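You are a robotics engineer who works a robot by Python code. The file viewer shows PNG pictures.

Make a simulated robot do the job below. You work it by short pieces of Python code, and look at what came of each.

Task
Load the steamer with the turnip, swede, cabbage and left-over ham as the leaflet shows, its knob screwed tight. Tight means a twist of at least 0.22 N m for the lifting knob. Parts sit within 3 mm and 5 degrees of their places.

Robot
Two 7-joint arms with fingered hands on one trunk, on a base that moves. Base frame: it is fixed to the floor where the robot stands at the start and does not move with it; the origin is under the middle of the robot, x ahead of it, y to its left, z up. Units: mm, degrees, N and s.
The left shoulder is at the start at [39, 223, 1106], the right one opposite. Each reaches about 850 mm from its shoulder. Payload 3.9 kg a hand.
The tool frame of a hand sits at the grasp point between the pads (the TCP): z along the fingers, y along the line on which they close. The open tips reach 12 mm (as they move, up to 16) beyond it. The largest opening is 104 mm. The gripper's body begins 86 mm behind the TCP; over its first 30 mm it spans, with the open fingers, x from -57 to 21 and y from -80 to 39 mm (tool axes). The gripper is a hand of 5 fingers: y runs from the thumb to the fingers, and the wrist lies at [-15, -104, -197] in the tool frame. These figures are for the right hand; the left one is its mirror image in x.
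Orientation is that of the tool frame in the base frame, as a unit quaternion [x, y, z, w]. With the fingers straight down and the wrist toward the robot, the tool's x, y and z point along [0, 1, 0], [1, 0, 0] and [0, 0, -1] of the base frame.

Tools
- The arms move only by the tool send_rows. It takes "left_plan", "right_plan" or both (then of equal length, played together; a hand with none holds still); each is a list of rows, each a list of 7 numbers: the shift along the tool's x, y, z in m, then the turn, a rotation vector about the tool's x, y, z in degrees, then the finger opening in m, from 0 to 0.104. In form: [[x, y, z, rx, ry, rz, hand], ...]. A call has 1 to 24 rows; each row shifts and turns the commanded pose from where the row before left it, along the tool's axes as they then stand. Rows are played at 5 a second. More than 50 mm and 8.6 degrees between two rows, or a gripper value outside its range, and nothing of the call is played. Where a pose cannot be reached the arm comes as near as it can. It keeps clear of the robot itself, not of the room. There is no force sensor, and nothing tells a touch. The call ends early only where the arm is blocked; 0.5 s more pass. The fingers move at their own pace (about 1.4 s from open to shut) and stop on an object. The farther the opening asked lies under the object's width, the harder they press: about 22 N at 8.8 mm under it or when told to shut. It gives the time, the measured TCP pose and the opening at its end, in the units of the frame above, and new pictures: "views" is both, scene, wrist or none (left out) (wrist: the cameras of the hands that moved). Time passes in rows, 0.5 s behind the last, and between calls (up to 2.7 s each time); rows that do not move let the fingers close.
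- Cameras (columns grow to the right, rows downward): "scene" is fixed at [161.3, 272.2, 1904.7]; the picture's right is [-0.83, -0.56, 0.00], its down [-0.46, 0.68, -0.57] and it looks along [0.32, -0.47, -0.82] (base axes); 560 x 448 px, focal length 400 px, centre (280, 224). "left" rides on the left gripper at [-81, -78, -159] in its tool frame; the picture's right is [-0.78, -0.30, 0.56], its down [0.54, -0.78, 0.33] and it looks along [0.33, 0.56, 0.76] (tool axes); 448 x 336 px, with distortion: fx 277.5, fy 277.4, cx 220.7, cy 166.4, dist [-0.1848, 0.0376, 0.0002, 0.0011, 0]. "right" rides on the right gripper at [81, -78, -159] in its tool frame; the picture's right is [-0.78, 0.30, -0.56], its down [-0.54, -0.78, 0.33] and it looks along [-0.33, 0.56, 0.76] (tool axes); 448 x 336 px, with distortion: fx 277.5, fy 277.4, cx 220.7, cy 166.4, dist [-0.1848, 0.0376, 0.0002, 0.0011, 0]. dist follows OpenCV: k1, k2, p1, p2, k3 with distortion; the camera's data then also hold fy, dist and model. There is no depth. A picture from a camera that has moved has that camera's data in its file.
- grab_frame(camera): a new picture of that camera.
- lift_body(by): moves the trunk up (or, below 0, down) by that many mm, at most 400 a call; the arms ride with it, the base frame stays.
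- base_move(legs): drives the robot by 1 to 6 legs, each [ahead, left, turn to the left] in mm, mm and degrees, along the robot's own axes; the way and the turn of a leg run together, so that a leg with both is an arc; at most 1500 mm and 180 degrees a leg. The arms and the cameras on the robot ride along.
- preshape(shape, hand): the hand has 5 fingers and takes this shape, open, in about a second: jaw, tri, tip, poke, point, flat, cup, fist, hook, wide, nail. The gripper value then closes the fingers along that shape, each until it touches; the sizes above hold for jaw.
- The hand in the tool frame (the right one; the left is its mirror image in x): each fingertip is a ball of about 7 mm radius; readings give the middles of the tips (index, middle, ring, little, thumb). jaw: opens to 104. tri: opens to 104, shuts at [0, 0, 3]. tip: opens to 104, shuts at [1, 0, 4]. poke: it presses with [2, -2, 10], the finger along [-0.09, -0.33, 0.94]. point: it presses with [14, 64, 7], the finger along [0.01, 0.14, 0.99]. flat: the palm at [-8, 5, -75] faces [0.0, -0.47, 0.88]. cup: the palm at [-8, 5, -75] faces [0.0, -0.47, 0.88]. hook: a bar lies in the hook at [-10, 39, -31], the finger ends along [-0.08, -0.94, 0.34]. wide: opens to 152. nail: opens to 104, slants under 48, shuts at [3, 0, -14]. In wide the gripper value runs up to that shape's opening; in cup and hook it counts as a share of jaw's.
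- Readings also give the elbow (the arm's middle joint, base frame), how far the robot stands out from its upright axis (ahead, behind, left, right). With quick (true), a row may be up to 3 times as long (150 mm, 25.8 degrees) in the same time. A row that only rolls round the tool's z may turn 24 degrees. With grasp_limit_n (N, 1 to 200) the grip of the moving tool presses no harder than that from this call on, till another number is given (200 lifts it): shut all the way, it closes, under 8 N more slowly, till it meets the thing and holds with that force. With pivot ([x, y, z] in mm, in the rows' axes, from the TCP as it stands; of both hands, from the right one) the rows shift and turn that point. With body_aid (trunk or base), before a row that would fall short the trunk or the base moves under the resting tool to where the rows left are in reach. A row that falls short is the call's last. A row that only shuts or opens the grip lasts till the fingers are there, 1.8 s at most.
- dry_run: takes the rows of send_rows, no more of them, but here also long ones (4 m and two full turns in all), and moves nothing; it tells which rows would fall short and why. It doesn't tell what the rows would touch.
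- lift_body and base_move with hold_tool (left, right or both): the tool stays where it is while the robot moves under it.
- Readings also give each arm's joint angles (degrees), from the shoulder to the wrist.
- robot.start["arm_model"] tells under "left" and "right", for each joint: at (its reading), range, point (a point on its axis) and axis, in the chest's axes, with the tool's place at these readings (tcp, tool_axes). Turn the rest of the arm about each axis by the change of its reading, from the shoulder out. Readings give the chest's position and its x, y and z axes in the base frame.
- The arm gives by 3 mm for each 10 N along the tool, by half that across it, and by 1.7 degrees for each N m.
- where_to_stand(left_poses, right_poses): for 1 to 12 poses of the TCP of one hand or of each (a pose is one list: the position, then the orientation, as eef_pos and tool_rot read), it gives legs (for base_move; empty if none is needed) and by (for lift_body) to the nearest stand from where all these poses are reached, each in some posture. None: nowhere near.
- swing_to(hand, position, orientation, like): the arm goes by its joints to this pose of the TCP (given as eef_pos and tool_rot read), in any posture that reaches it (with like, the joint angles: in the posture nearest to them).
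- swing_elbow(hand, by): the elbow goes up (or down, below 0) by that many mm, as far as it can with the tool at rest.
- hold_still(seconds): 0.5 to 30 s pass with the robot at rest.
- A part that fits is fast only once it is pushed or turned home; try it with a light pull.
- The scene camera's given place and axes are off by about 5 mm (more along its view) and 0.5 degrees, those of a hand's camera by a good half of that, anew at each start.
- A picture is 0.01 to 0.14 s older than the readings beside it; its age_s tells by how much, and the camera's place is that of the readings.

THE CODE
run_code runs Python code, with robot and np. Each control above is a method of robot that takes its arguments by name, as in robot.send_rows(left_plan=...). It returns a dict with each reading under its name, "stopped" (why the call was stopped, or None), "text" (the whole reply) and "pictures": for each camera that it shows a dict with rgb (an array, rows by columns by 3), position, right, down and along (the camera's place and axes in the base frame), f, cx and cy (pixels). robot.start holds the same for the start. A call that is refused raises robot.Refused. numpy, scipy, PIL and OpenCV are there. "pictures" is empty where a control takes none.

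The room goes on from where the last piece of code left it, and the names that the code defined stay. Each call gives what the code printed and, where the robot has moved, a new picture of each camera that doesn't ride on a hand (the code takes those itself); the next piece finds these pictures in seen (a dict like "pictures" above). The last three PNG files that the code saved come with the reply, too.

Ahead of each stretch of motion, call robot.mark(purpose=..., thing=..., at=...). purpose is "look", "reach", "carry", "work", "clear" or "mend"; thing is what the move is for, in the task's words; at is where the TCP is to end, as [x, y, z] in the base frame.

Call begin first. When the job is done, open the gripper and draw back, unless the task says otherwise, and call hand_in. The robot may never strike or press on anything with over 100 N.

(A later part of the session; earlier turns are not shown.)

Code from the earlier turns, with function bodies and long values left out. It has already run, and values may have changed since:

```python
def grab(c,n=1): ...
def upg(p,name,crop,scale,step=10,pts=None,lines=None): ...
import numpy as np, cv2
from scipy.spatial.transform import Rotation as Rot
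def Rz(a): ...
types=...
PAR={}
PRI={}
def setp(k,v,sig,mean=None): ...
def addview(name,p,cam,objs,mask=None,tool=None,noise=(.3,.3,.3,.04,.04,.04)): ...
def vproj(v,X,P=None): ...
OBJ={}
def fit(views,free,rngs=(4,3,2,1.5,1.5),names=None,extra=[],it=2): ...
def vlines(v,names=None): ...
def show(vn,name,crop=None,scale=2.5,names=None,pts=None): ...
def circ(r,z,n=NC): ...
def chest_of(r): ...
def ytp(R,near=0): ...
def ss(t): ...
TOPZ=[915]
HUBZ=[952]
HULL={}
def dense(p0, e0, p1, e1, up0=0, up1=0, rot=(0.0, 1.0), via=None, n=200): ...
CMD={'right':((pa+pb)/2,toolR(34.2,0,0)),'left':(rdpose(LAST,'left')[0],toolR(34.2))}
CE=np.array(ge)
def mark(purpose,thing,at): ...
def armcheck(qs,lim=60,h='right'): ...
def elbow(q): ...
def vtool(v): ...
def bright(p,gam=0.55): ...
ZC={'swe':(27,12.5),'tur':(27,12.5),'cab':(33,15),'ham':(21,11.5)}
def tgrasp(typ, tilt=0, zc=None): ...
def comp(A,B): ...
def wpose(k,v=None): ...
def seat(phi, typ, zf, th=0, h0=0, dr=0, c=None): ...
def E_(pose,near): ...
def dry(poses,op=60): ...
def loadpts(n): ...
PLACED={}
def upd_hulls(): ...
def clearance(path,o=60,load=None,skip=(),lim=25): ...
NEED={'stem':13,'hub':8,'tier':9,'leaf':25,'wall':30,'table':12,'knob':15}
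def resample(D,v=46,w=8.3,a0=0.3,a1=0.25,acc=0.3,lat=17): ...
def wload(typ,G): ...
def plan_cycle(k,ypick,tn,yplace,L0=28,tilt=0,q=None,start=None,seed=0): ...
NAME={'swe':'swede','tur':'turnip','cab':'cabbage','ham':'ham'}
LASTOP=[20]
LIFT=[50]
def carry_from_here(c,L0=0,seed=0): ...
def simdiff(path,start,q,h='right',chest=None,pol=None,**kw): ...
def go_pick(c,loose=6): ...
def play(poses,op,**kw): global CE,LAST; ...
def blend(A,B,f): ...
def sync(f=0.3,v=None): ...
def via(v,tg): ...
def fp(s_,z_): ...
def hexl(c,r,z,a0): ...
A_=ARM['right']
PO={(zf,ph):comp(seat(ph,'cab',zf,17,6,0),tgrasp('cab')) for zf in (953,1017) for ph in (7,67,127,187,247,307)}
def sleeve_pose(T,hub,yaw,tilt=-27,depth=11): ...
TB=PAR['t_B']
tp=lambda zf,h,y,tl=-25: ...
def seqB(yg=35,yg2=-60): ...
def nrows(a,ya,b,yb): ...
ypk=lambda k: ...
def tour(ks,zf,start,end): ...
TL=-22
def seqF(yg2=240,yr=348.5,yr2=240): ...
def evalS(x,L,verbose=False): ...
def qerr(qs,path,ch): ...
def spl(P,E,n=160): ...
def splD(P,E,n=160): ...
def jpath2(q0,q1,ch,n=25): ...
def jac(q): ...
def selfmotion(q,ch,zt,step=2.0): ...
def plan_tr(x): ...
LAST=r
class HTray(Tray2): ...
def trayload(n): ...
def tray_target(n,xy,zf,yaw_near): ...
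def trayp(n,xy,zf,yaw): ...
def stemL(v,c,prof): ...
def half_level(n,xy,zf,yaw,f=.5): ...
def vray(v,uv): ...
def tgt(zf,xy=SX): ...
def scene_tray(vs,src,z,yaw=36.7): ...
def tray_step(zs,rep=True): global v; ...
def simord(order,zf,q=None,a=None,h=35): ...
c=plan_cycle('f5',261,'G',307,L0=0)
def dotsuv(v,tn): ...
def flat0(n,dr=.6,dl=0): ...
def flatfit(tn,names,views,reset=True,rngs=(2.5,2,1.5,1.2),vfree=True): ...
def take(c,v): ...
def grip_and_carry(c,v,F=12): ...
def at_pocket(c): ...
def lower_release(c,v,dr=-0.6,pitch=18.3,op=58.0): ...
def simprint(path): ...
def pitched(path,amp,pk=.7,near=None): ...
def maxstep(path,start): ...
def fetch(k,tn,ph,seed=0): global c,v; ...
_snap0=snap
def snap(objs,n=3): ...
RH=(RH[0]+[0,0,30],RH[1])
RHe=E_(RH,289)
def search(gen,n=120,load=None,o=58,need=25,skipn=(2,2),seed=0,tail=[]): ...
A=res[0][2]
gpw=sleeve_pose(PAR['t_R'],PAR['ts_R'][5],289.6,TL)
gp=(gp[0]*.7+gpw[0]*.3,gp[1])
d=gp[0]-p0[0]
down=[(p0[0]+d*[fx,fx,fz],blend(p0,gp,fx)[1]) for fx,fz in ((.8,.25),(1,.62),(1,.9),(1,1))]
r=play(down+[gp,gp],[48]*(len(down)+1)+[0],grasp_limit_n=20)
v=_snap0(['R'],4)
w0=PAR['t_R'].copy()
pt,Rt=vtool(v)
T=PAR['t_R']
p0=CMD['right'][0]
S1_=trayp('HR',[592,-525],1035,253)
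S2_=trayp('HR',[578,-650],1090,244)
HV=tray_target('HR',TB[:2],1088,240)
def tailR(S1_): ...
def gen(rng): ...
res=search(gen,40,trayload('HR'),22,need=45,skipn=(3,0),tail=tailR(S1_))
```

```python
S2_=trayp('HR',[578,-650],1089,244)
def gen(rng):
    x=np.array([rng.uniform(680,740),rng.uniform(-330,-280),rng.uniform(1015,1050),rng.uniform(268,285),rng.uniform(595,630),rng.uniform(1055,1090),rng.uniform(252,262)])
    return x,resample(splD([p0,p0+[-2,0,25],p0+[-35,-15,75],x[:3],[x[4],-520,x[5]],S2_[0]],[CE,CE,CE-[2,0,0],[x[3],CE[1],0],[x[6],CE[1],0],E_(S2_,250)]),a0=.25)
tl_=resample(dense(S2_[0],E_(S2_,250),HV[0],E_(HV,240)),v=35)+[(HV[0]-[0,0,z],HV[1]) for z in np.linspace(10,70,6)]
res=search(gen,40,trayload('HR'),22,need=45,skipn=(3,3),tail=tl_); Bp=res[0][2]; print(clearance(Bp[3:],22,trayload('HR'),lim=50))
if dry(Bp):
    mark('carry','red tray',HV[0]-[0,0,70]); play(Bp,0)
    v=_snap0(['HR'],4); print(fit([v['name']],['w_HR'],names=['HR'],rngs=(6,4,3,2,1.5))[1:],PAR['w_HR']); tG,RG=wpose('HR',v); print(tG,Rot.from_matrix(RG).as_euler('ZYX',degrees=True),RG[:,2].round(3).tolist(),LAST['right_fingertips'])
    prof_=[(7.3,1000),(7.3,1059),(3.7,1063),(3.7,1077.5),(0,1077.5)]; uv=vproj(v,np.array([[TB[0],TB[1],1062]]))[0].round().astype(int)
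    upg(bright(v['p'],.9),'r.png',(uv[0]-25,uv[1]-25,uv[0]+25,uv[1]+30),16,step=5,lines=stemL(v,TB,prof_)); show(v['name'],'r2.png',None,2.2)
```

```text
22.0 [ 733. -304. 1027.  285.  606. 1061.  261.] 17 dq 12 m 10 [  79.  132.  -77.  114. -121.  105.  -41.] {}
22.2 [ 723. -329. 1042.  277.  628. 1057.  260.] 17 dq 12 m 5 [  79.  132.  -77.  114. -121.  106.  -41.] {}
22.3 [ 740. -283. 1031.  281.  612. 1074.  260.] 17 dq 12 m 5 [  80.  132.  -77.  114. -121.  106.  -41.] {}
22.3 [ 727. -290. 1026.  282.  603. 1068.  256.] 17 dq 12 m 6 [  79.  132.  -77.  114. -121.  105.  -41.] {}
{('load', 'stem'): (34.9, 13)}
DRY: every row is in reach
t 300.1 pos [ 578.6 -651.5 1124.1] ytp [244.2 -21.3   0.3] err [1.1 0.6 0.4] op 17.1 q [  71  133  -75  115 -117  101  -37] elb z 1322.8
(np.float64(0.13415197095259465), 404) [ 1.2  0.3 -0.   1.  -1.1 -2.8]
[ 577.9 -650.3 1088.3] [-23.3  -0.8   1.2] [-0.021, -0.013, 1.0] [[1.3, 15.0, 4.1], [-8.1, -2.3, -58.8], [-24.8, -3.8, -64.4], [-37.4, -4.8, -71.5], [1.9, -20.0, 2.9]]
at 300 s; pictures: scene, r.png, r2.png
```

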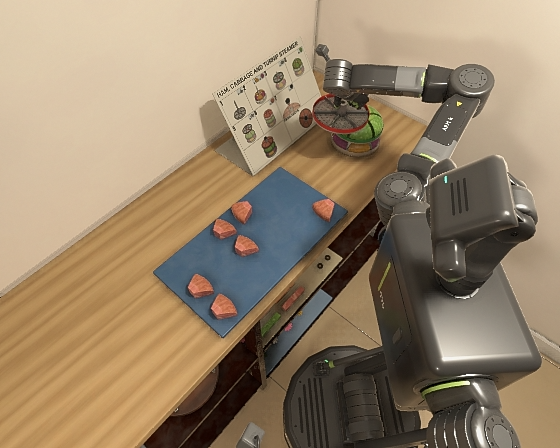

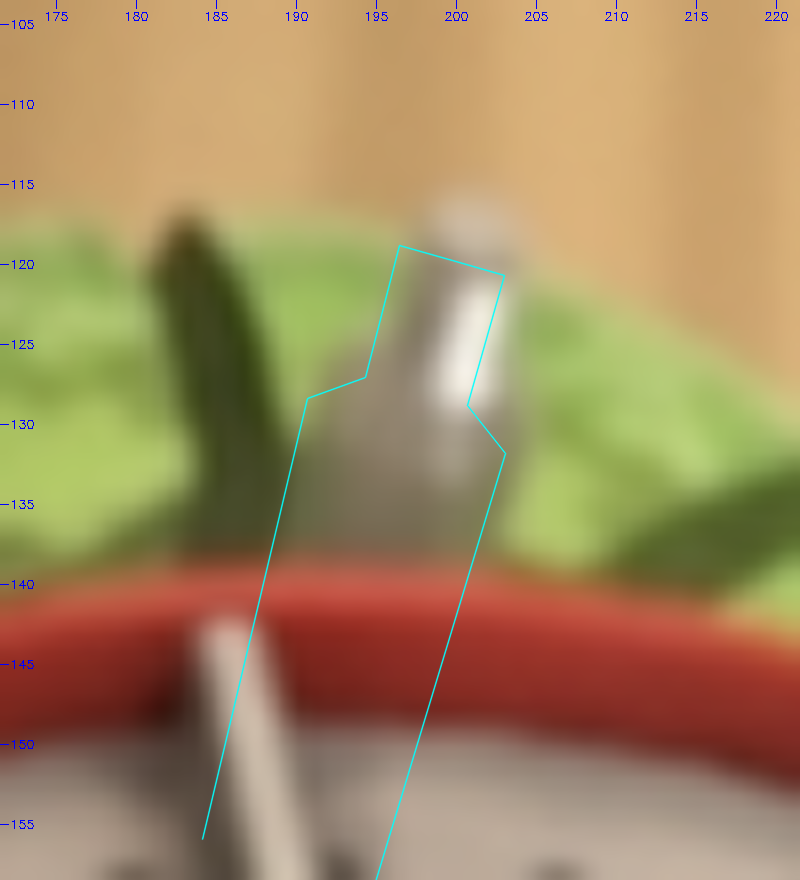

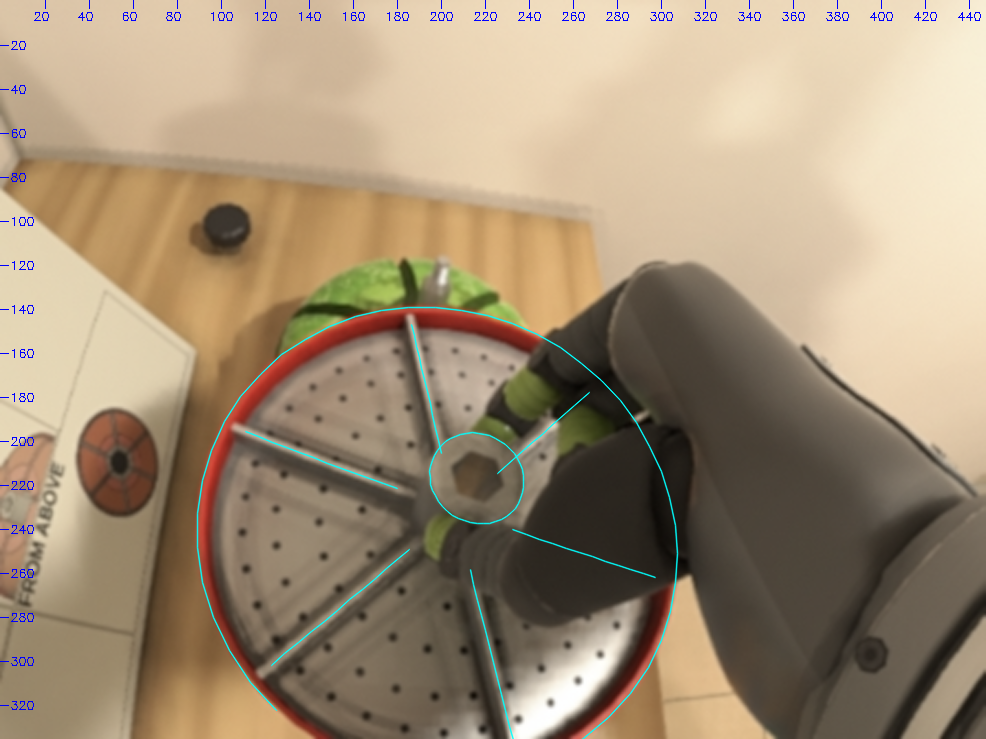

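```python
o_,d_=vray(v,(201.0,118.0)); X=o_+d_*(1077.5-o_[2])/d_[2]; print(X[:2]-TB[:2]); SX=X[:2]*.75+TB[:2]*.25
sync(.3,v); cs=CMD['right']; H1=via(v,tray_target('HR',SX,1086,242)); print(H1[0]-cs[0],ytp(H1[1],240))
B3=resample(dense(cs[0],CE,H1[0],E_(H1,240)),v=32,a1=.2)+[H1]
if dry(B3+[(H1[0]-[0,0,70],H1[1])]):
    mark('carry','red tray',H1[0]-[0,0,68]); play(B3,0)
    v=_snap0(['HR'],4); w0=PAR['w_HR'].copy(); print(fit([v['name']],['w_HR'],names=['HR'],rngs=(3,2,1.5))[1:],PAR['w_HR']-w0); tG,RG=wpose('HR',v); print(tG,Rot.from_matrix(RG).as_euler('ZYX',degrees=True),RG[:,2].round(3).tolist())
    ps=grab('scene',6); vs=addview('S20',ps,'scene',['R']); PAR['v_S20']=PAR['v_S18'].copy(); print(scene_tray(vs,'R',tG[2]+1))
    upg(ps,'s.png',(320,60,410,165),9,lines=[vproj(vs,circ(88,tG[2]+11,48)+[TB[0],TB[1],0]),vproj(vs,circ(88,953.5+11,48)+[TB[0],TB[1],0])]+stemL(vs,TB,prof_))
```

```text
[-1.6 -2.6]
[ -12.  -130.5   -2.1] [244.4 -20.5  -1.1]
DRY: every row is in reach
t 301.9 pos [ 565.8 -783.4 1119.8] ytp [244.4 -20.5  -0.9] err [ 0.4 -0.8 -1.7] op 17.5 q [  71  136  -81   94 -119   85  -56] elb z 1323.5
(np.float64(0.1251736036481054), 415) [-0.6 -0.2 -0.5 -0.4 -0.1  2.1]
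[ 564.8 -781.6 1084.7] [-21.4   0.   -0.3] [0.003, 0.005, 1.0]
((np.float64(0.4471326353411199), 93), array([  -0.5,   -0.2,   36.6, 1085.7]))
at 302 s; pictures: scene, s.png
```

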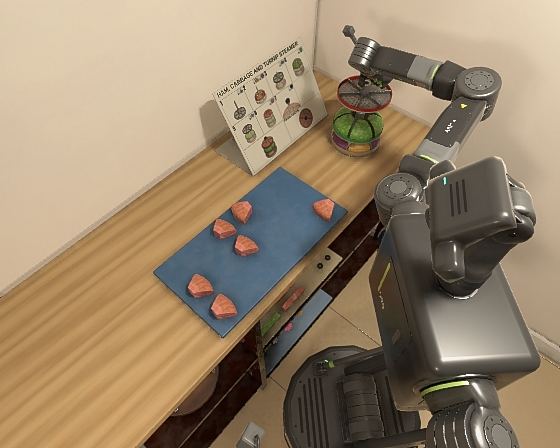

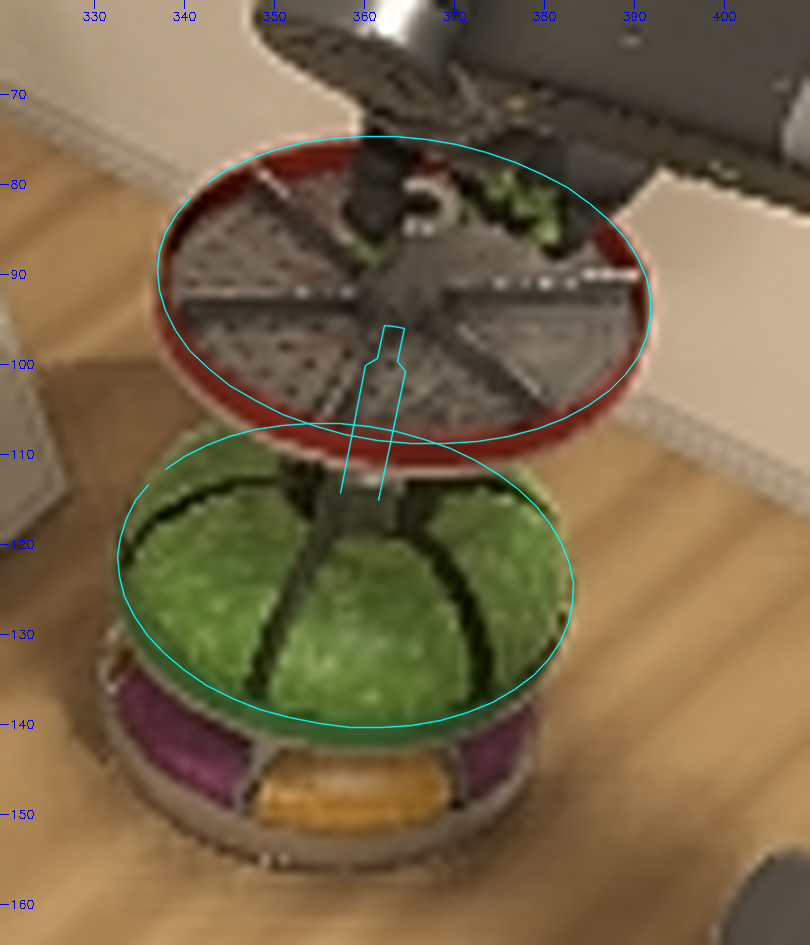

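```python
cs=CMD['right']; Rt=Rz(-1.5)@cs[1]; base_=cs[0]+[.3,.3,0]; HT='HR'; snap_=snap; snap=_snap0
e0=LAST['right_eef_pos'][2]-cs[0][2]; tG=tray_step([4,9,13]); e1=LAST['right_eef_pos'][2]-CMD['right'][0][2]
if tG[2]<1073.5 and e1-e0<2.5: tG=tray_step([17,21,25,29,33])
```

```text
t 303.0 pos [ 567.1 -783.2 1107.2] ytp [242.9 -20.5  -0.8] err [ 1.4 -0.9 -1.3] op 17.5 q [  73  135  -84   94 -121   85  -54] elb z 1319.7
0.13 held change [-0.  -0.  -0.  -0.1  0.2  0.1] tray [ 567.1 -783.  1072.4] [-22.9   0.2  -0.3] [1.3, 15.0, 4.1] [0.1, -20.5, 2.9]
t 304.4 pos [ 566.6 -781.9 1085.7] ytp [242.9 -20.5  -0.8] err [ 0.9  0.4 -2.8] op 17.6 q [  73  135  -87   95 -122   83  -52] elb z 1312.6
0.11 held change [ 0.4 -0.1  0.1  0.7 -0.4 -1.4] tray [ 567.1 -780.2 1051.7] [-24.2  -0.2   0.5] [1.3, 15.0, 4.1] [0.6, -20.7, 3.7]
at 304 s; pictures: scene
```

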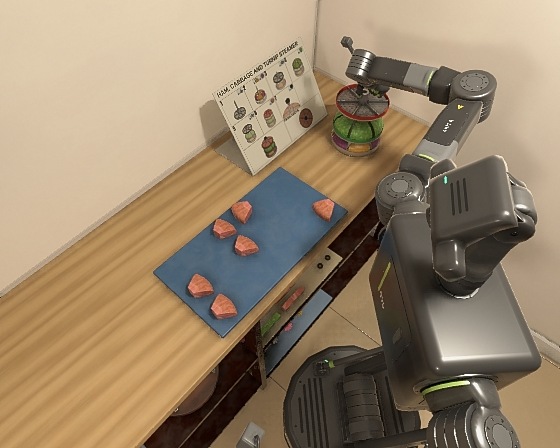

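```python
base_=base_+[0,.7,0]; Rt=Rz(.6)@Rt; tG=tray_step([40,50,59,65,68.5]); show(v['name'],'r.png',(80,120,320,336),4)
```

```text
t 305.6 pos [ 566.  -781.  1056.6] ytp [243.5 -20.8  -0.9] err [0.3 0.6 3.6] op 17.3 q [  75  134  -92   95 -124   80  -49] elb z 1303.2
0.11 held change [ 0.1 -0.3  0.9 -0.2  0.1  0.1] tray [ 566.5 -778.9 1022.3] [-23.6  -0.4   0.1] [1.3, 15.0, 4.1] [2.2, -20.2, 3.9]
at 306 s; pictures: scene, r.png
```

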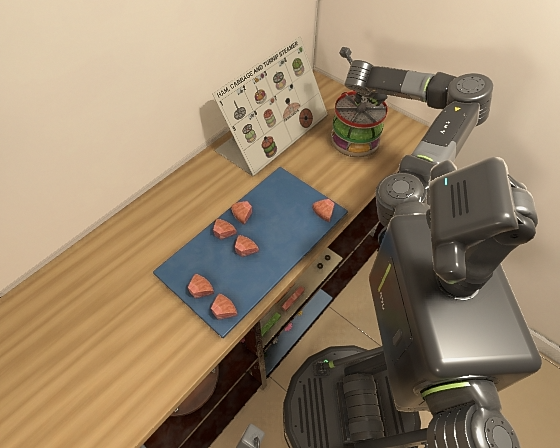

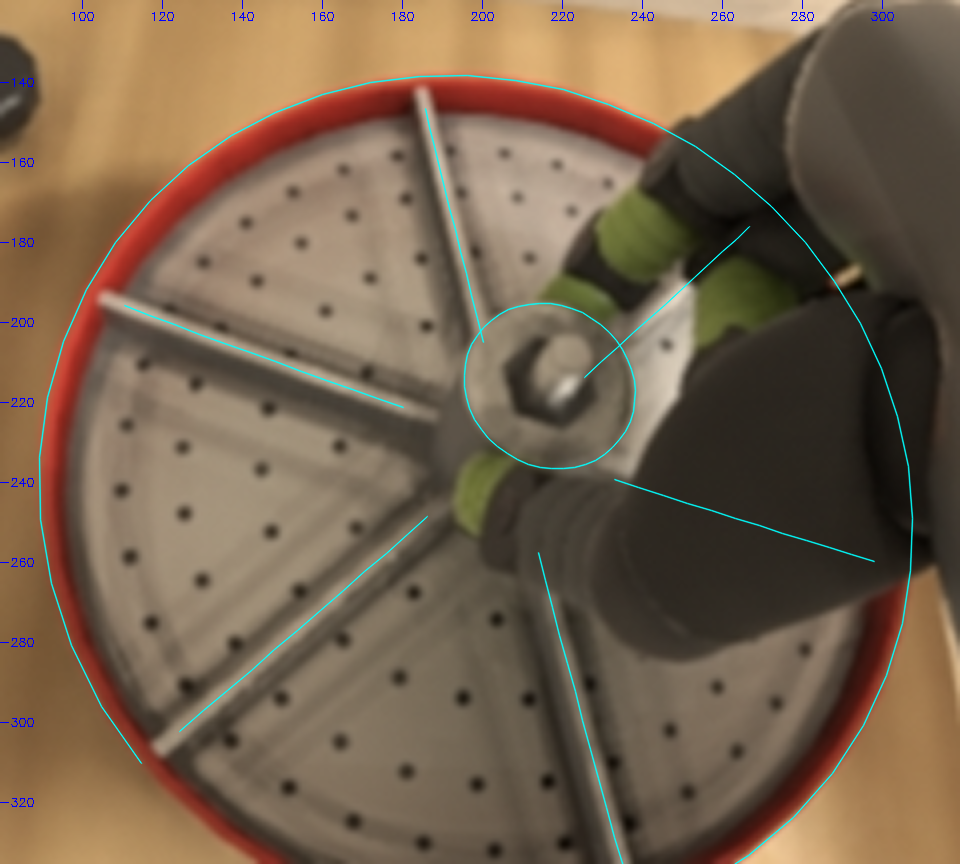

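```python
sync(.3,v); p0,Rg=CMD['right']; side=-Rz(CE[0])[:,1]
path=[(p0+side*a+[0,0,z],Rg) for a,z in ((1,4),(8,15),(20,29),(30,38))]
mark('clear','red tray',path[-1][0]); play([(p0,Rg)]+path,58); LASTOP[0]=58
setp('t_R',[TB[0],TB[1],36.6,1020],[3,3,3,3]); OBJ['R'].stem=True; v=_snap0(['R'],4); print(fit([v['name']],['t_R'],names=['R'],rngs=(4,3,2,1.5))[1:],PAR['t_R'])
ps=grab('scene',6); vs=addview('S21',ps,'scene',['R']); PAR['v_S21']=PAR['v_S18'].copy(); print(scene_tray(vs,'R',1020)); upg(ps,'s.png',(320,75,395,165),10,lines=[vproj(vs,circ(88,z+11,48)+[TB[0],TB[1],0]) for z in (896.4,953.5,1020)])
T=PAR['t_R']; uv=vproj(v,np.array([[T[0],T[1],1070]]))[0].round().astype(int); upg(bright(v['p'],.9),'r.png',(uv[0]-30,uv[1]-30,uv[0]+30,uv[1]+30),14,step=5,lines=[vproj(v,circ(3.7,T[3]+57.5,24)+[T[0],T[1],0]),vproj(v,hexl(T,8.5,T[3]+43.3,T[2]))])
```

```text
t 308.5 pos [ 541.4 -766.9 1090.4] ytp [243.4 -20.4  -0.8] err [ 2.6  1.  -1.7] op 58.1 q [  73  140  -87  102 -121   84  -50] elb z 1317.8
(np.float64(0.19111438260616037), 694) [ 566.1 -780.4   36.4 1021.6]
((np.float64(0.3265085989955972), 95), array([   2.4,   -2.1,   36.7, 1020. ]))
at 308 s; pictures: scene, s.png, r.png
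```

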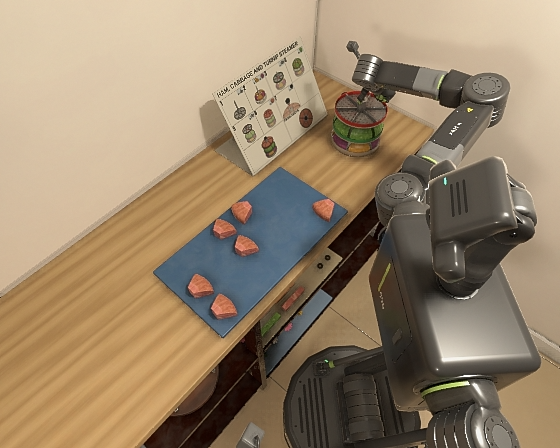

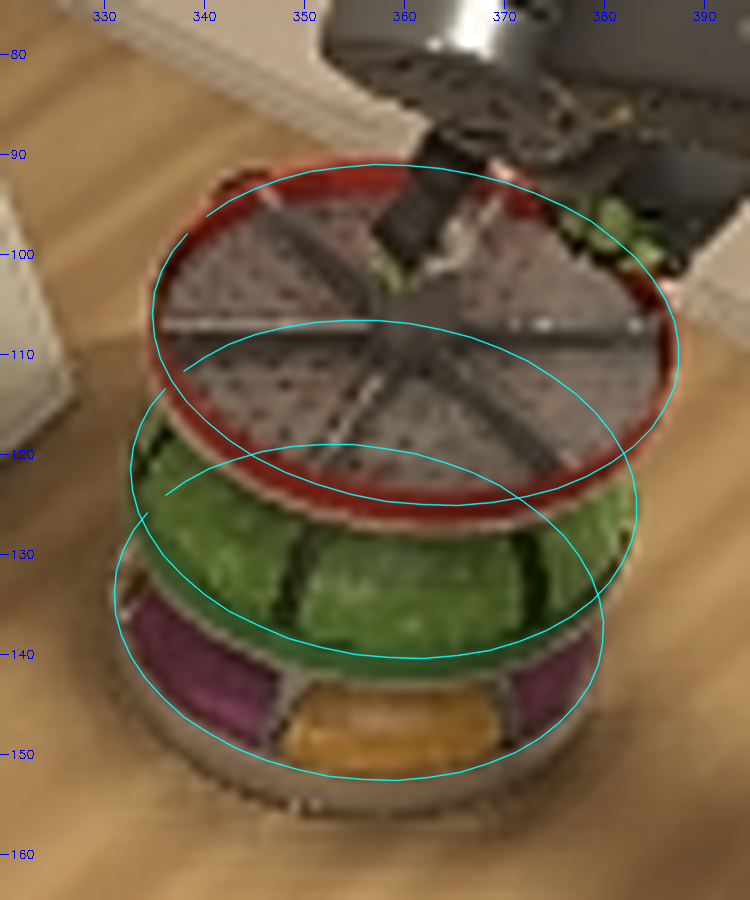

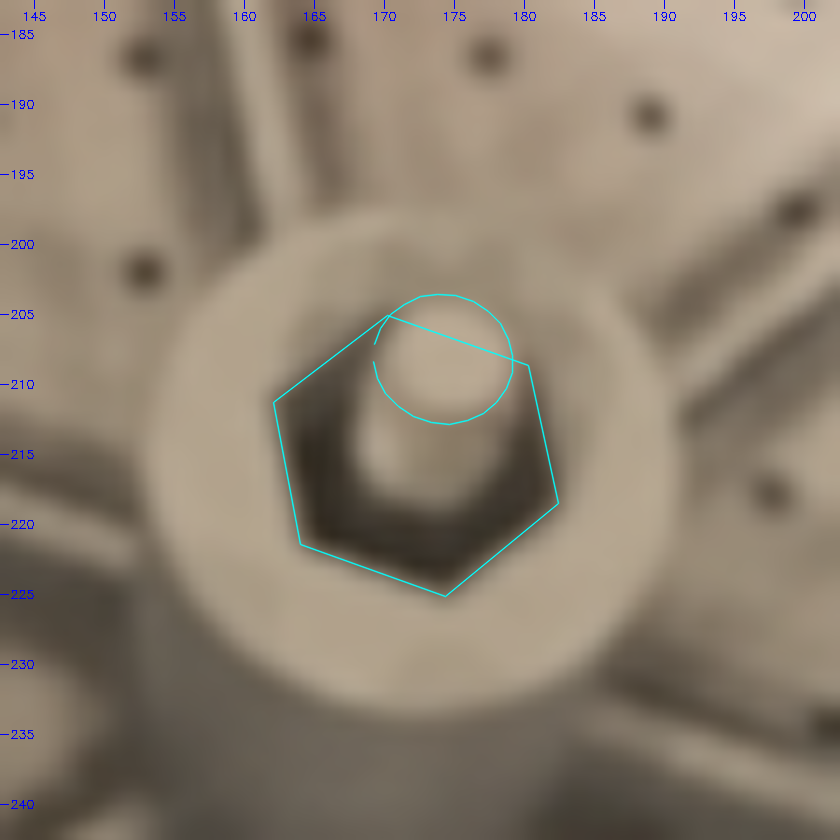

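```python
snap=snap_; PAR['t_R']=np.array([566.6,-779.9,36.5,1020.4]); HUBZ[0]=1063.7; TOPZ[0]=1031.6; PLACED_G=dict(PLACED); PLACED.clear(); ZC['ham']=(13.5,11.3)
sh0=PAR['sh_ham'].copy(); PRI['sh_ham']=(np.array([29.4,4,82.9,31.5,47.8,18.3,3.2,2,29.8]),np.array([.3,.4,.2,1.5,2,2,2,2,.3])); hams=['f4b','n6','f3','m3','m1','n1']
for k in hams: PRI['w_'+k]=(PAR['w_'+k].copy(),np.array([1.5,1.5,2]))
print(fit(['R34','R38','R69','R77','R81','R85','R89','R46'],['sh_ham']+['w_'+k for k in hams],names=hams,rngs=(2,1.5,1.5))[1:],PAR['sh_ham']-sh0,PAR['sh_ham'])
upd_hulls(); PK={k:comp(wpose(k),tgrasp(types[k])) for k in hams}
for ph in (7,67,127,187,247,307): PO[1020,ph]=comp(seat(ph,'ham',1020.4,17,6,0),tgrasp('ham'))
def best_pitch(path,tail,o,load,opts):
    best=None; cl0=clearance(path,o,load,lim=14); ch=chest_of(LAST)
    for amp,pk in opts:
        A=pitched(path,amp,pk); P_=A+tail; qs=simdiff(P_,CMD['right'],LAST['right_joint angles']); e=qerr(qs,P_,ch); dq=np.abs(np.diff(np.vstack([LAST['right_joint angles'],qs]),axis=0)).max()
        cl=clearance(A,o,load,lim=14); pen=sum(max(0,cl0.get(k_,(14,))[0]-x_[0]-1) for k_,x_ in cl.items())
        sc=e*3+max(dq,12)+amp*.15+100*(maxstep(A,CMD['right'])>8.55)+50*(qs[-1][0]<50)+4*pen
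        if best is None or sc<best[0]: best=(sc,A,amp,pk,e,dq,qs[len(A)-1],cl)
    print('pitch +%d@%.2f sim err %.1f dq %.0f'%best[2:6],best[6].round(),best[7]); return best
def fetch(k,tn,ph,seed=0):
    global c,v
    c=plan_cycle(k,ypk(k),tn,ph,L0=3,seed=seed)
    b=best_pitch(c['A'],[c['gp']],62,None,[(0,.7)]+[(a,p) for a in (6,10,14,18,22) for p in (.45,.55,.7)]); c['A']=b[1]
    if b[0]>45: print('CHECK PLAN'); return
    v=go_pick(c)
    if v: show(v['name'],'r0.png',None,1.6)
    if v and v['ok']: v=grip_and_carry(c,v)
def do_carry(c,seed=0):
    Bp=carry_from_here(c,L0=LIFT[0],seed=seed); b=best_pitch(Bp,[],50,loadpts(c['Hn']),[(0,.5)]+[(a,p) for a in (5,9,13,17) for p in (.3,.4,.5)]); Bp=b[1]
    if b[0]>45: print('CHECK CARRY'); return None
    if not dry(Bp): return None
    mark('carry',NAME[c['typ']],c['end'][0]); r=play(Bp,0); v=at_pocket(c)
    if v: sync(.3,v)
    return v
LIFT[0]=35; sync(.3,v); c=plan_cycle('f3',ypk('f3'),'R',307,L0=0); b=best_pitch(c['A'],[c['gp']],62,None,[(0,.7)]+[(a,p) for a in (6,10,14,18,22) for p in (.45,.55,.7)])
```

```text
(np.float64(0.16475563632782037), 1990) [ 0.   0.1 -0.1  0.5 -0.7 -1.   1.1  0.6  0.2] [29.3  4.1 82.9 32.  48.4 17.3  4.3  2.6 29.9]
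f3 reach 17 len 626 {}
 rows 18 err 36.1 margin 0 (J6,row 8) end 1 maxdq 84 q [-65. 144.  22.  89. -73.  72. -17.] elbow [ 566. -285. 1342.] arm {} {}
  carry 20 len 702 {('load', 'stem'): (12.9, 67), ('load', 'hub'): (12.3, 68)}
 rows 20 err 9.0 margin 1 (J1,row 0) end 6 maxdq 18 q [  59.  116.  -92.   39.  -62.   64. -166.] elbow [ 355. -600. 1312.] arm {} {}
pitch +6@0.70 sim err 0.0 dq 9 [  79.   53.  -91.   86. -107.  113.  -19.] {('hand', 'f3'): (6.3, 16)}
at 308 s; pictures: none, as the robot has not moved
```

```python
def best_pitch(path,tail,o,load,opts):
    best=None; cl0=clearance(path,o,load,lim=14); ch=chest_of(LAST); q0=np.array(LAST['right_joint angles']); qU=selfmotion(q0,ch,LAST['right_elbow'][2]+22)[0][-1]
    for amp,pk in opts:
        A=pitched(path,amp,pk); P_=A+tail; sc=0
        for q_ in (qU,q0):
            qs=simdiff(P_,CMD['right'],q_); e=qerr(qs,P_,ch); dq=np.abs(np.diff(np.vstack([q_,qs]),axis=0)).max(); sc+=(min(e,15)*3+max(dq,12)+50*(qs[-1][0]<45))/2
        cl=clearance(A,o,load,lim=14); pen=sum(max(0,cl0.get(k_,(14,))[0]-x_[0]-1) for k_,x_ in cl.items())
        sc+=amp*.15+100*(maxstep(A,CMD['right'])>8.55)+4*pen
        if best is None or sc<best[0]: best=(sc,A,amp,pk,e,dq,qs[len(A)-1],cl)
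    print('score %.0f'%best[0],'pitch +%d@%.2f sim err %.1f dq %.0f'%best[2:6],best[6].round(),best[7]); return best
fetch('f3','R',307)
```

```text
f3 reach 18 len 633 {}
 rows 19 err 20.0 margin 0 (J6,row 9) end 1 maxdq 63 q [-65. 144.  22.  89. -73.  73. -17.] elbow [ 566. -285. 1342.] arm {} {}
  carry 20 len 702 {('load', 'stem'): (12.9, 67), ('load', 'hub'): (12.3, 68)}
 rows 20 err 9.0 margin 1 (J1,row 0) end 6 maxdq 18 q [  59.  116.  -92.   39.  -62.   64. -166.] elbow [ 355. -600. 1312.] arm {} {}
score 14 pitch +10@0.70 sim err 0.0 dq 8 [  77.   53.  -89.   86. -108.  114.  -19.] {('hand', 'f3'): (6.3, 17)}
DRY: every row is in reach
t 313.1 pos [ 695.3 -186.8  941.7] ytp [269.7   0.    1.3] err [ 0.2  0.4 -3.2] op 61.5 q [  85   53 -102   87 -102  108  -17] elb z 1226.8
R101 board fit 0.25 291 view-cmd [-0.6  0.6 -3.5] view-cam [1.1 0.2 0.6] piece moved [-0.1  0.1 -0.4] 0.22 164
t 315.5 pos [ 696.3 -188.4  912.6] ytp [269.2   0.    1.3] err [ 0.8 -0.7 -1.5] op 47.9 q [  82   52 -103   84 -104  105  -16] elb z 1215.5
gripped [-0.3  1.8  0.9] 0.14 [-0.2  2.2  0.3  0.4  0.1  0.1] [[88.4, -1.7, 10.0], [24.4, 0.3, 11.9]]
carry 20 {('load', 'stem'): (13.0, 68), ('load', 'hub'): (11.5, 68)}
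 rows 20 err 0.0 margin 4 (J6,row 5) end 7 maxdq 13 q [  97.  115.  -79.   38. -110.   80. -165.] elbow [ 351. -606. 1241.] arm {} {}
score 13 pitch +0@0.50 sim err 0.0 dq 13 [  97.  115.  -79.   38. -110.   80. -165.] {('hand', 'hub'): (11.6, 19), ('load', 'tier'): (6.8, 19), ('load', 'm3'): (12.6, 0)}
DRY: every row is in reach
t 320.6 pos [ 605.  -832.3 1059.6] ytp [305.6   0.6  18.1] err [-0.4  0.8  0.6] op 47.3 q [  97  116  -78   42 -111   81 -163] elb z 1237.5
R103 tray fit 0.21 431 view corr [-2.1  2.8  0.3  0.1  0.2 -0.1] held [ 0.   0.4 -0.4  0.   1.4 -0.5] 0.14 117
('heel', array([-3. ,  0. , 15.5]), 'mid', array([-1.6,  0.3, 24.2]), 'yaw,tip,roll', array([-0.6, 18.3, -0.7])) [[88.8, -1.7, 11.2], [25.0, 0.3, 10.8]]
at 321 s; pictures: scene, r0.png, r.png
```

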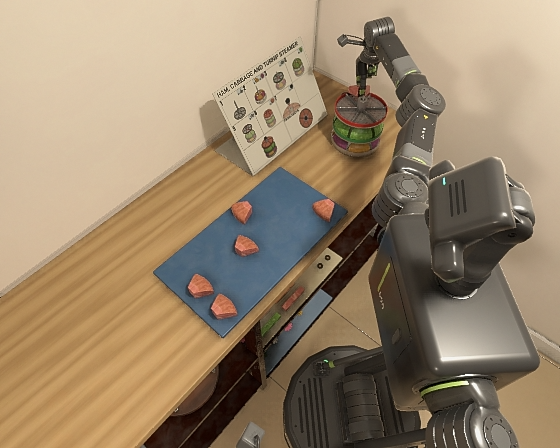

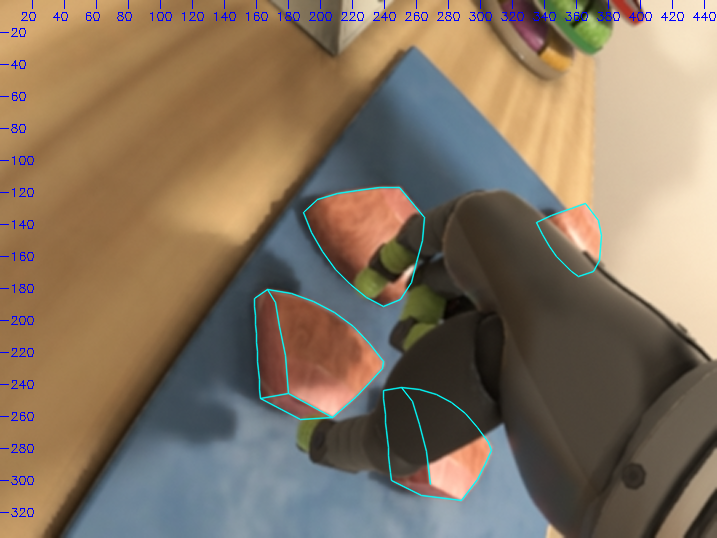

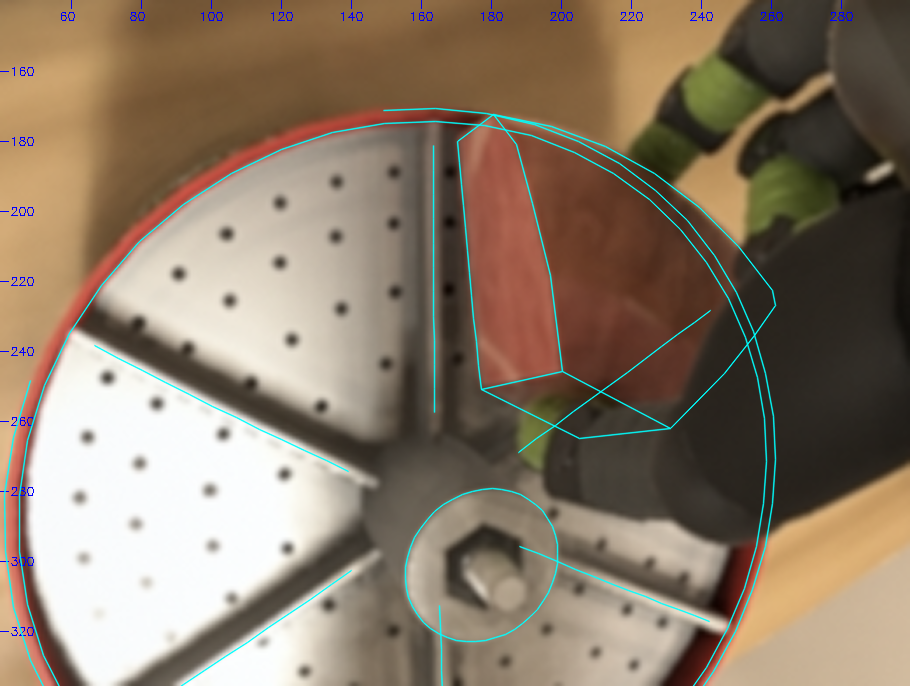

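```python
v=lower_release(c,v,dr=-.4)
```

```text
th 18.8 h0 8.3 move [ 1.4 -2.4 -7.1]
t 322.7 pos [ 608.4 -836.3 1051.9] ytp [306.2  -0.5  18.5] err [ 1.7 -1.1 -0.1] op 60.6 q [  97  114  -79   38 -110   80 -166] elb z 1233.5
t 323.9 pos [ 607.5 -836.2 1077.1] ytp [306.2  -0.5  18.5] err [ 0.2 -0.2 -0.9] op 59.9 q [  92  113  -72   35 -110   82 -167] elb z 1250.5
tray fit 0.25 481 [-3.1  4.1  1.4  0.1  0.4  0.5]
  R306 mid [1.8 0.4] yaw -0.8 res 0.30 out 0.36 n 113
at 324 s; pictures: scene, r.png
```

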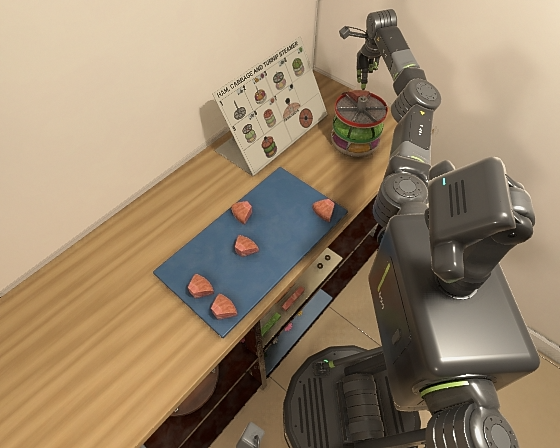

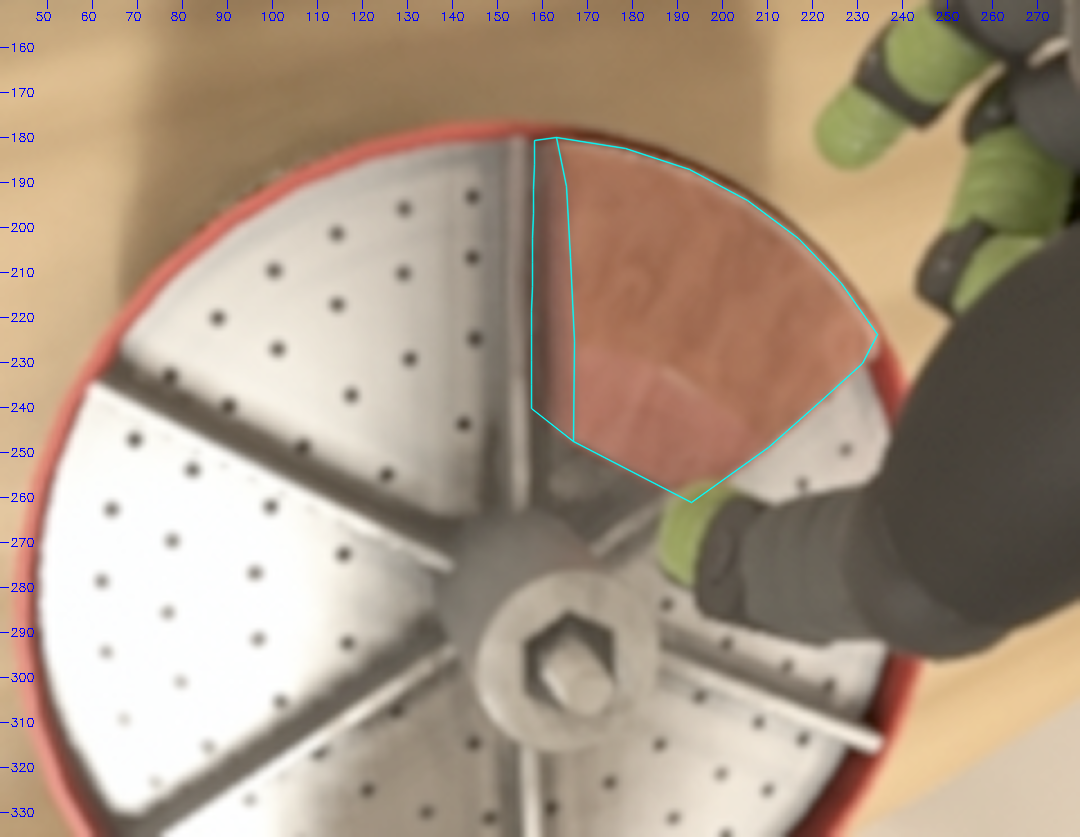

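```python
fetch('m1','R',247)
```

```text
m1 reach 22 len 860 {('hand', 'stem'): (13.1, 5), ('hand', 'R306'): (11.4, 9)}
 rows 23 err 0.0 margin 0 (J6,row 17) end 6 maxdq 16 q [  82.   21. -103.   62.  -90.  109.   -0.] elbow [ 556. -182. 1200.] arm {} {}
  carry 24 len 913 {('load', 'stem'): (13.0, 57)}
 rows 24 err 207.1 margin 0 (J6,row 10) end 0 maxdq 25 q [ 123.   91. -131.    2. -115.   90. -118.] elbow [ 469. -541. 1243.] arm {} {}
score 16 pitch +6@0.70 sim err 0.0 dq 16 [  85.   23. -101.   65.  -88.  112.    1.] {('hand', 'm1'): (6.3, 21)}
DRY: right hand would fall short: row 18, 19, 20, 21, 22, 23, 24 (row 18: joint 3, 6 at its end (1 is at the shoulder); short by 44.0 mm and 0.0 degrees; another posture of the arm reaches the last pose; with body_aid the robot looks for a place from which the rows are in reach)
at 324 s; pictures: scene
```

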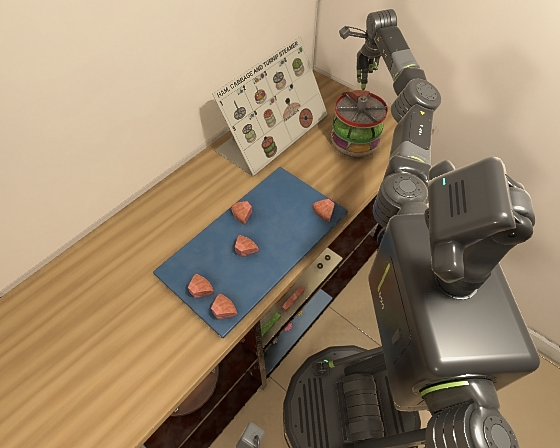

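```python
def lowered(path,zlow,ramp=(330,150)):
    e=path[-1][0]; out=[]
    for p_,R_ in path:
        d=np.linalg.norm(p_[:2]-TB[:2]); w=ss(np.clip((d-ramp[1])/(ramp[0]-ramp[1]),0,1)); out.append((np.r_[p_[:2],p_[2]-w*max(0,p_[2]-zlow)],R_))
    return out
def best_path(path,tail,o,load,opts,start=None,q0=None,near=None):
    best=None; cl0=clearance(path,o,load,lim=20); ch=chest_of(LAST); start=start or CMD['right']; q0=np.array(LAST['right_joint angles']) if q0 is None else q0; ez=elbow(q0)[2]
    qU=selfmotion(q0,ch,ez+18)[0][-1]
    for zl,amp,pk in opts:
        A=pitched(lowered(path,zl),amp,pk,near); P_=A+tail; sc=0; PP_=[start]+A
        if max(np.linalg.norm(a[0]-b[0]) for a,b in zip(PP_,PP_[1:]))>49.8:
            A=resample(splD([x[0] for x in PP_],unwrapE([x[1] for x in PP_],near),300)); P_=A+tail
        for q_ in (qU,q0):
            qs=simdiff(P_,start,q_); e=qerr(qs,P_,ch); dq=np.abs(np.diff(np.vstack([q_,qs]),axis=0)).max(); sc+=(min(e,15)*3+max(dq,12)+50*(qs[-1][0]<45))/2
        cl=clearance(A,o,load,lim=20); pen=sum(max(0,cl0.get(k_,(20,))[0]-x_[0]-1.5) for k_,x_ in cl.items())
        sc+=amp*.15+100*(maxstep(A,start)>8.55)+4*pen+(len(A)-len(path))
        if best is None or sc<best[0]: best=(sc,A,zl,amp,pk,e,dq,qs[len(A)-1],{k_:x_ for k_,x_ in cl.items() if x_[0]<14},qs[-1])
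    print('score %.0f'%best[0],'z<%d pitch +%d@%.2f sim err %.1f dq %.0f'%best[2:7],len(best[1]),best[7].round(),best[8]); return best
def unwrapE(Rs,near=None):
    y=CE[0] if near is None else near; out=[]
    for R_ in Rs: e=ytp(R_,y); y=e[0]; out.append(e)
    return out
OPT_A=[(2000,0,.7)]+[(z,a,p) for z in (2000,1010) for a in (6,12,18) for p in (.5,.7)]; OPT_B=[(2000,0,.5)]+[(z,a,p) for z in (2000,1015) for a in (6,12,18) for p in (.25,.4)]
def prep(k,tn,ph,seed=0):
    c=plan_cycle(k,ypk(k),tn,ph,L0=3,seed=seed); a=best_path(c['A'],[c['gp']],62,None,OPT_A); c['A']=a[1]; h=HULL.pop(k)
    b=best_path(c['B'],[],50,wload(c['typ'],c['G']),OPT_B,c['gp'],a[9],c['ge'][0]); c['B']=b[1]; HULL[k]=h; c['sc']=max(a[0],b[0]); return c
def fetch(k,tn,ph,seed=0):
    global c,v
    c=prep(k,tn,ph,seed)
    if c['sc']>45: print('CHECK PLAN'); return
    v=go_pick(c)
    if v: show(v['name'],'r0.png',None,1.6)
    if v and v['ok']: v=grip_and_carry(c,v)
def do_carry(c,seed=0):
    Bp=carry_from_here(c,L0=LIFT[0],seed=seed); b=best_path(Bp,[],50,loadpts(c['Hn']),OPT_B); Bp=b[1]
    if b[0]>45: print('CHECK CARRY'); return None
    if not dry(Bp): return None
    mark('carry',NAME[c['typ']],c['end'][0]); r=play(Bp,0); v=at_pocket(c)
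    if v: sync(.3,v)
    return v
c=prep('m1','R',247); dry(c['A'][::2]+[c['gp']]+c['B'][::2])
for p_,R_ in c['B']: print(p_.round(),ytp(R_,260).round())
```

```text
m1 reach 22 len 860 {('hand', 'stem'): (13.1, 5), ('hand', 'R306'): (11.4, 9)}
 rows 23 err 0.0 margin 0 (J6,row 17) end 6 maxdq 16 q [  82.   21. -103.   62.  -90.  109.   -0.] elbow [ 556. -182. 1200.] arm {} {}
  carry 24 len 913 {('load', 'stem'): (13.0, 57)}
 rows 24 err 207.1 margin 0 (J6,row 10) end 0 maxdq 25 q [ 123.   91. -131.    2. -115.   90. -118.] elbow [ 469. -541. 1243.] arm {} {}
score 16 z<2000 pitch +6@0.70 sim err 0.0 dq 16 22 [  85.   23. -101.   65.  -88.  112.    1.] {('hand', 'm1'): (6.3, 21)}
score 14 z<1015 pitch +12@0.25 sim err 0.0 dq 12 24 [  92.  123.  -82.   53. -116.   94. -101.] {('hand', 'hub'): (11.2, 23), ('load', 'tier'): (6.8, 23), ('load', 'R306'): (10.6, 23)}
DRY: every row is in reach
[624.  -2. 931.] [261.  -0.   2.]
[624.  -3. 950.] [261.  -0.   5.]
[622. -21. 962.] [261.  -0.   8.]
[618. -56. 976.] [261.  -0.  11.]
[ 613. -101.  991.] [261.  -0.  13.]
[ 608. -146. 1004.] [261.  -0.  13.]
[ 604. -192. 1014.] [261.  -0.  13.]
[ 599. -239. 1015.] [261.  -0.  13.]
[ 594. -286. 1015.] [261.  -0.  12.]
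[ 589. -333. 1015.] [261.  -0.  12.]
[ 585. -380. 1015.] [260.  -0.  11.]
[ 580. -428. 1014.] [260.  -0.  11.]
[ 576. -474. 1019.] [259.  -0.  11.]
[ 572. -518. 1038.] [258.  -0.  11.]
[ 569. -556. 1065.] [257.  -0.  11.]
[ 565. -596. 1091.] [256.  -0.  12.]
[ 561. -641. 1104.] [254.  -0.  13.]
[ 557. -688. 1108.] [253.  -0.  14.]
[ 552. -735. 1111.] [251.  -0.  15.]
[ 548. -779. 1111.] [249.  -0.  17.]
[ 544. -813. 1105.] [247.  -0.  18.]
[ 541. -834. 1095.] [247.  -0.  19.]
[ 541. -839. 1076.] [246.  -0.  18.]
[ 541. -839. 1061.] [246.  -0.  18.]
at 324 s; pictures: scene
```

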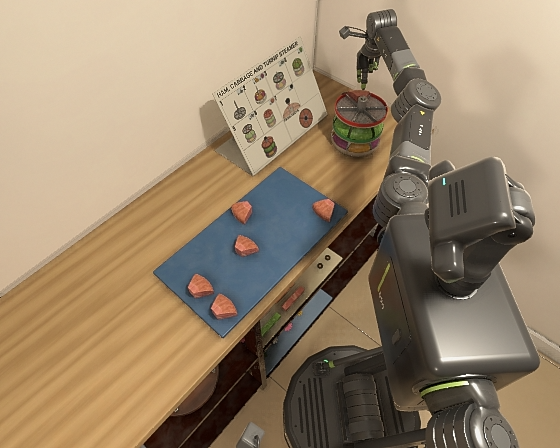

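```python
NEED['stem']=18; fetch('m1','R',247)
```

```text
m1 reach 22 len 867 {}
 rows 23 err 125.8 margin 0 (J1,row 18) end 0 maxdq 91 q [-66. 145.  40.  96. -69.  71.   2.] elbow [ 564. -272. 1345.] arm {} {}
  carry 24 len 917 {}
 rows 24 err 116.1 margin 0 (J1,row 0) end 23 maxdq 50 q [ 61. 124. -93.  53. -79.  76. -99.] elbow [ 312. -607. 1328.] arm {} {}
score 16 z<1010 pitch +6@0.50 sim err 0.0 dq 14 23 [  86.   22. -103.   65.  -87.  111.    0.] {('hand', 'm1'): (6.3, 22)}
score 13 z<1015 pitch +6@0.40 sim err 0.0 dq 11 24 [  90.  123.  -82.   53. -113.   93. -101.] {('hand', 'hub'): (11.2, 23), ('load', 'tier'): (6.8, 23), ('load', 'R306'): (10.6, 23)}
DRY: every row is in reach
t 329.7 pos [626.4  -4.2 943.7] ytp [260.6   0.1   1.1] err [ 2.4 -2.3 -1.2] op 63.8 q [  93   20 -118   66  -76  103    0] elb z 1258.1
R105 board fit 0.21 355 view-cmd [ 1.2 -0.6 -2.2] view-cam [ 1.  -0.   0.3] piece moved [ 0.1  0.1 -0.4] 0.18 148
t 331.9 pos [622.4  -1.6 912.6] ytp [260.    0.1   1. ] err [-0.8  0.1 -1.2] op 48.7 q [  90   19 -118   64  -77  100    0] elb z 1239.0
gripped [0.6 0.8 0.4] 0.16 [-1.8  0.1 -0.6 -0.   0.  -0. ] [[89.6, -1.7, 10.2], [25.2, -0.9, 13.0]]
carry 24 {}
 rows 24 err 122.6 margin 1 (J6,row 13) end 24 maxdq 77 q [  80.  123.  -87.   51. -101.   86. -100.] elbow [ 304. -612. 1280.] arm {} {}
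score 15 z<1015 pitch +18@0.25 sim err 0.0 dq 12 24 [  92.  123.  -83.   51. -115.   93. -102.] {('hand', 'hub'): (11.6, 23), ('load', 'tier'): (6.8, 23), ('load', 'R306'): (10.4, 23)}
DRY: every row is in reach
t 337.8 pos [ 539.3 -838.8 1061.2] ytp [246.3   0.4  18. ] err [0.3 0.5 1.4] op 46.4 q [  79  125  -87   54 -100   86  -98] elb z 1286.9
R107 tray fit 0.28 297 view corr [-1.8  2.   2.5  0.   0.1  0.2] held [-0.1  0.6 -0.6 -1.7  2.  -0.1] 0.31 116
('heel', array([-0.8, -3.2, 15.3]), 'mid', array([ 0.6, -3.1, 24.2]), 'yaw,tip,roll', array([-0.1, 18.8, -1.8])) [[88.6, -2.1, 12.3], [25.7, -1.2, 12.6]]
at 338 s; pictures: scene, r0.png, r.png
```

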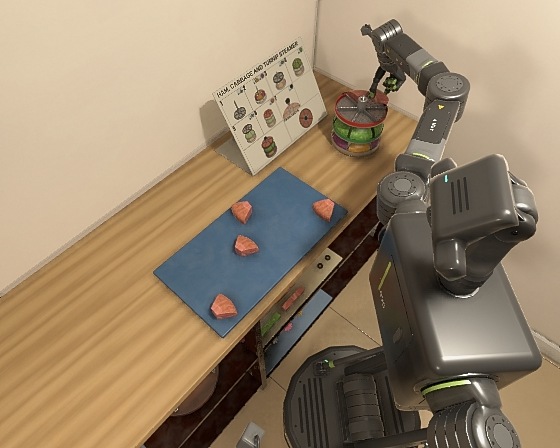

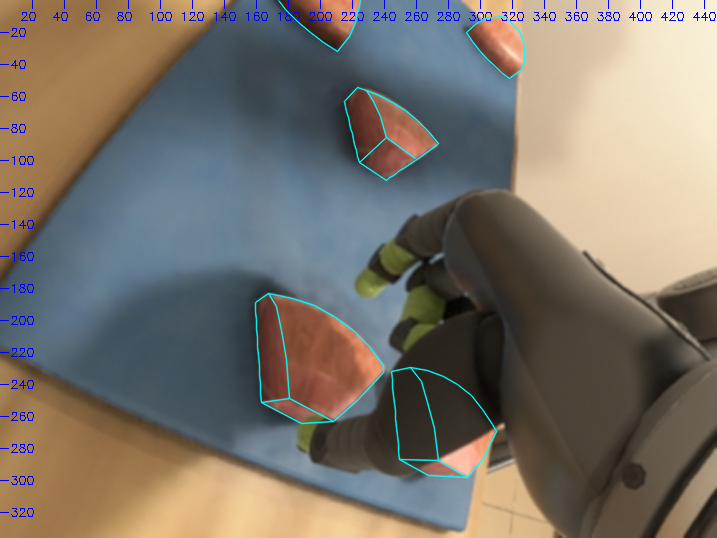

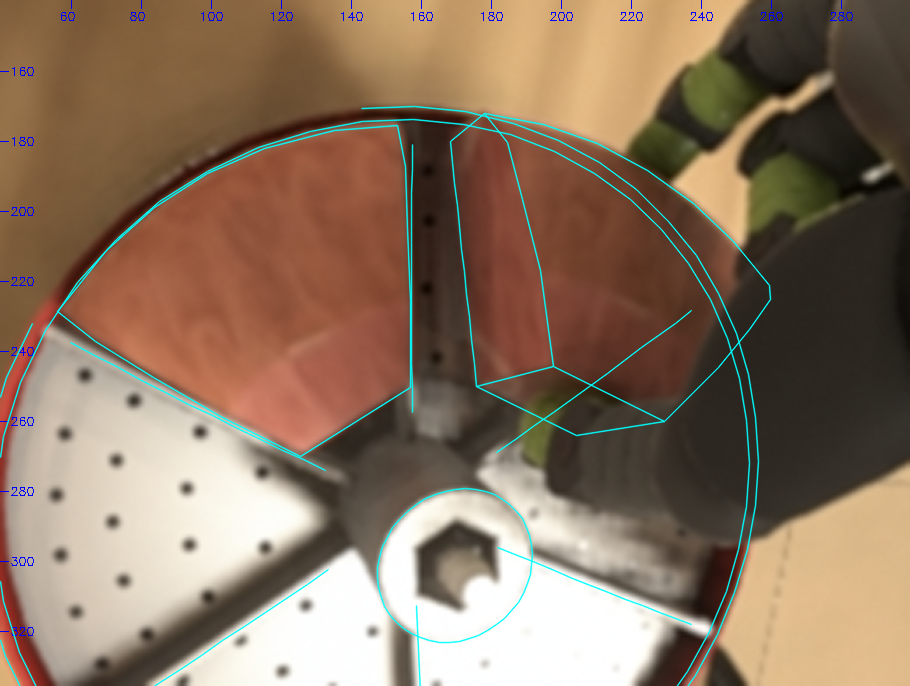

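```python
v=lower_release(c,v,dr=-.6)
```

```text
th 19.2 h0 7.3 move [ 2.3 -1.4 -7.8]
t 339.9 pos [ 543.4 -839.3 1053.4] ytp [245.6  -1.4  18.6] err [2.3 1.2 1. ] op 59.9 q [  80  125  -88   55 -100   84  -96] elb z 1279.9
t 341.4 pos [ 541.9 -840.9 1079.8] ytp [245.7  -1.4  18.7] err [1.2 0.5 1.4] op 59.3 q [  77  125  -83   54 -100   88  -98] elb z 1288.6
tray fit 0.35 355 [-1.7  4.2  0.8  0.6  0.5  0.3]
  R246 mid [ 1.7 -0.2] yaw -0.3 res 0.23 out 0.25 n 114
  R306 mid [1.9 0.1] yaw -1.2 res 0.39 out 0.35 n 331
  R246 mid [ 1.5 -0.1] yaw -0.2 res 0.19 out 0.20 n 114
at 341 s; pictures: scene, r.png
```

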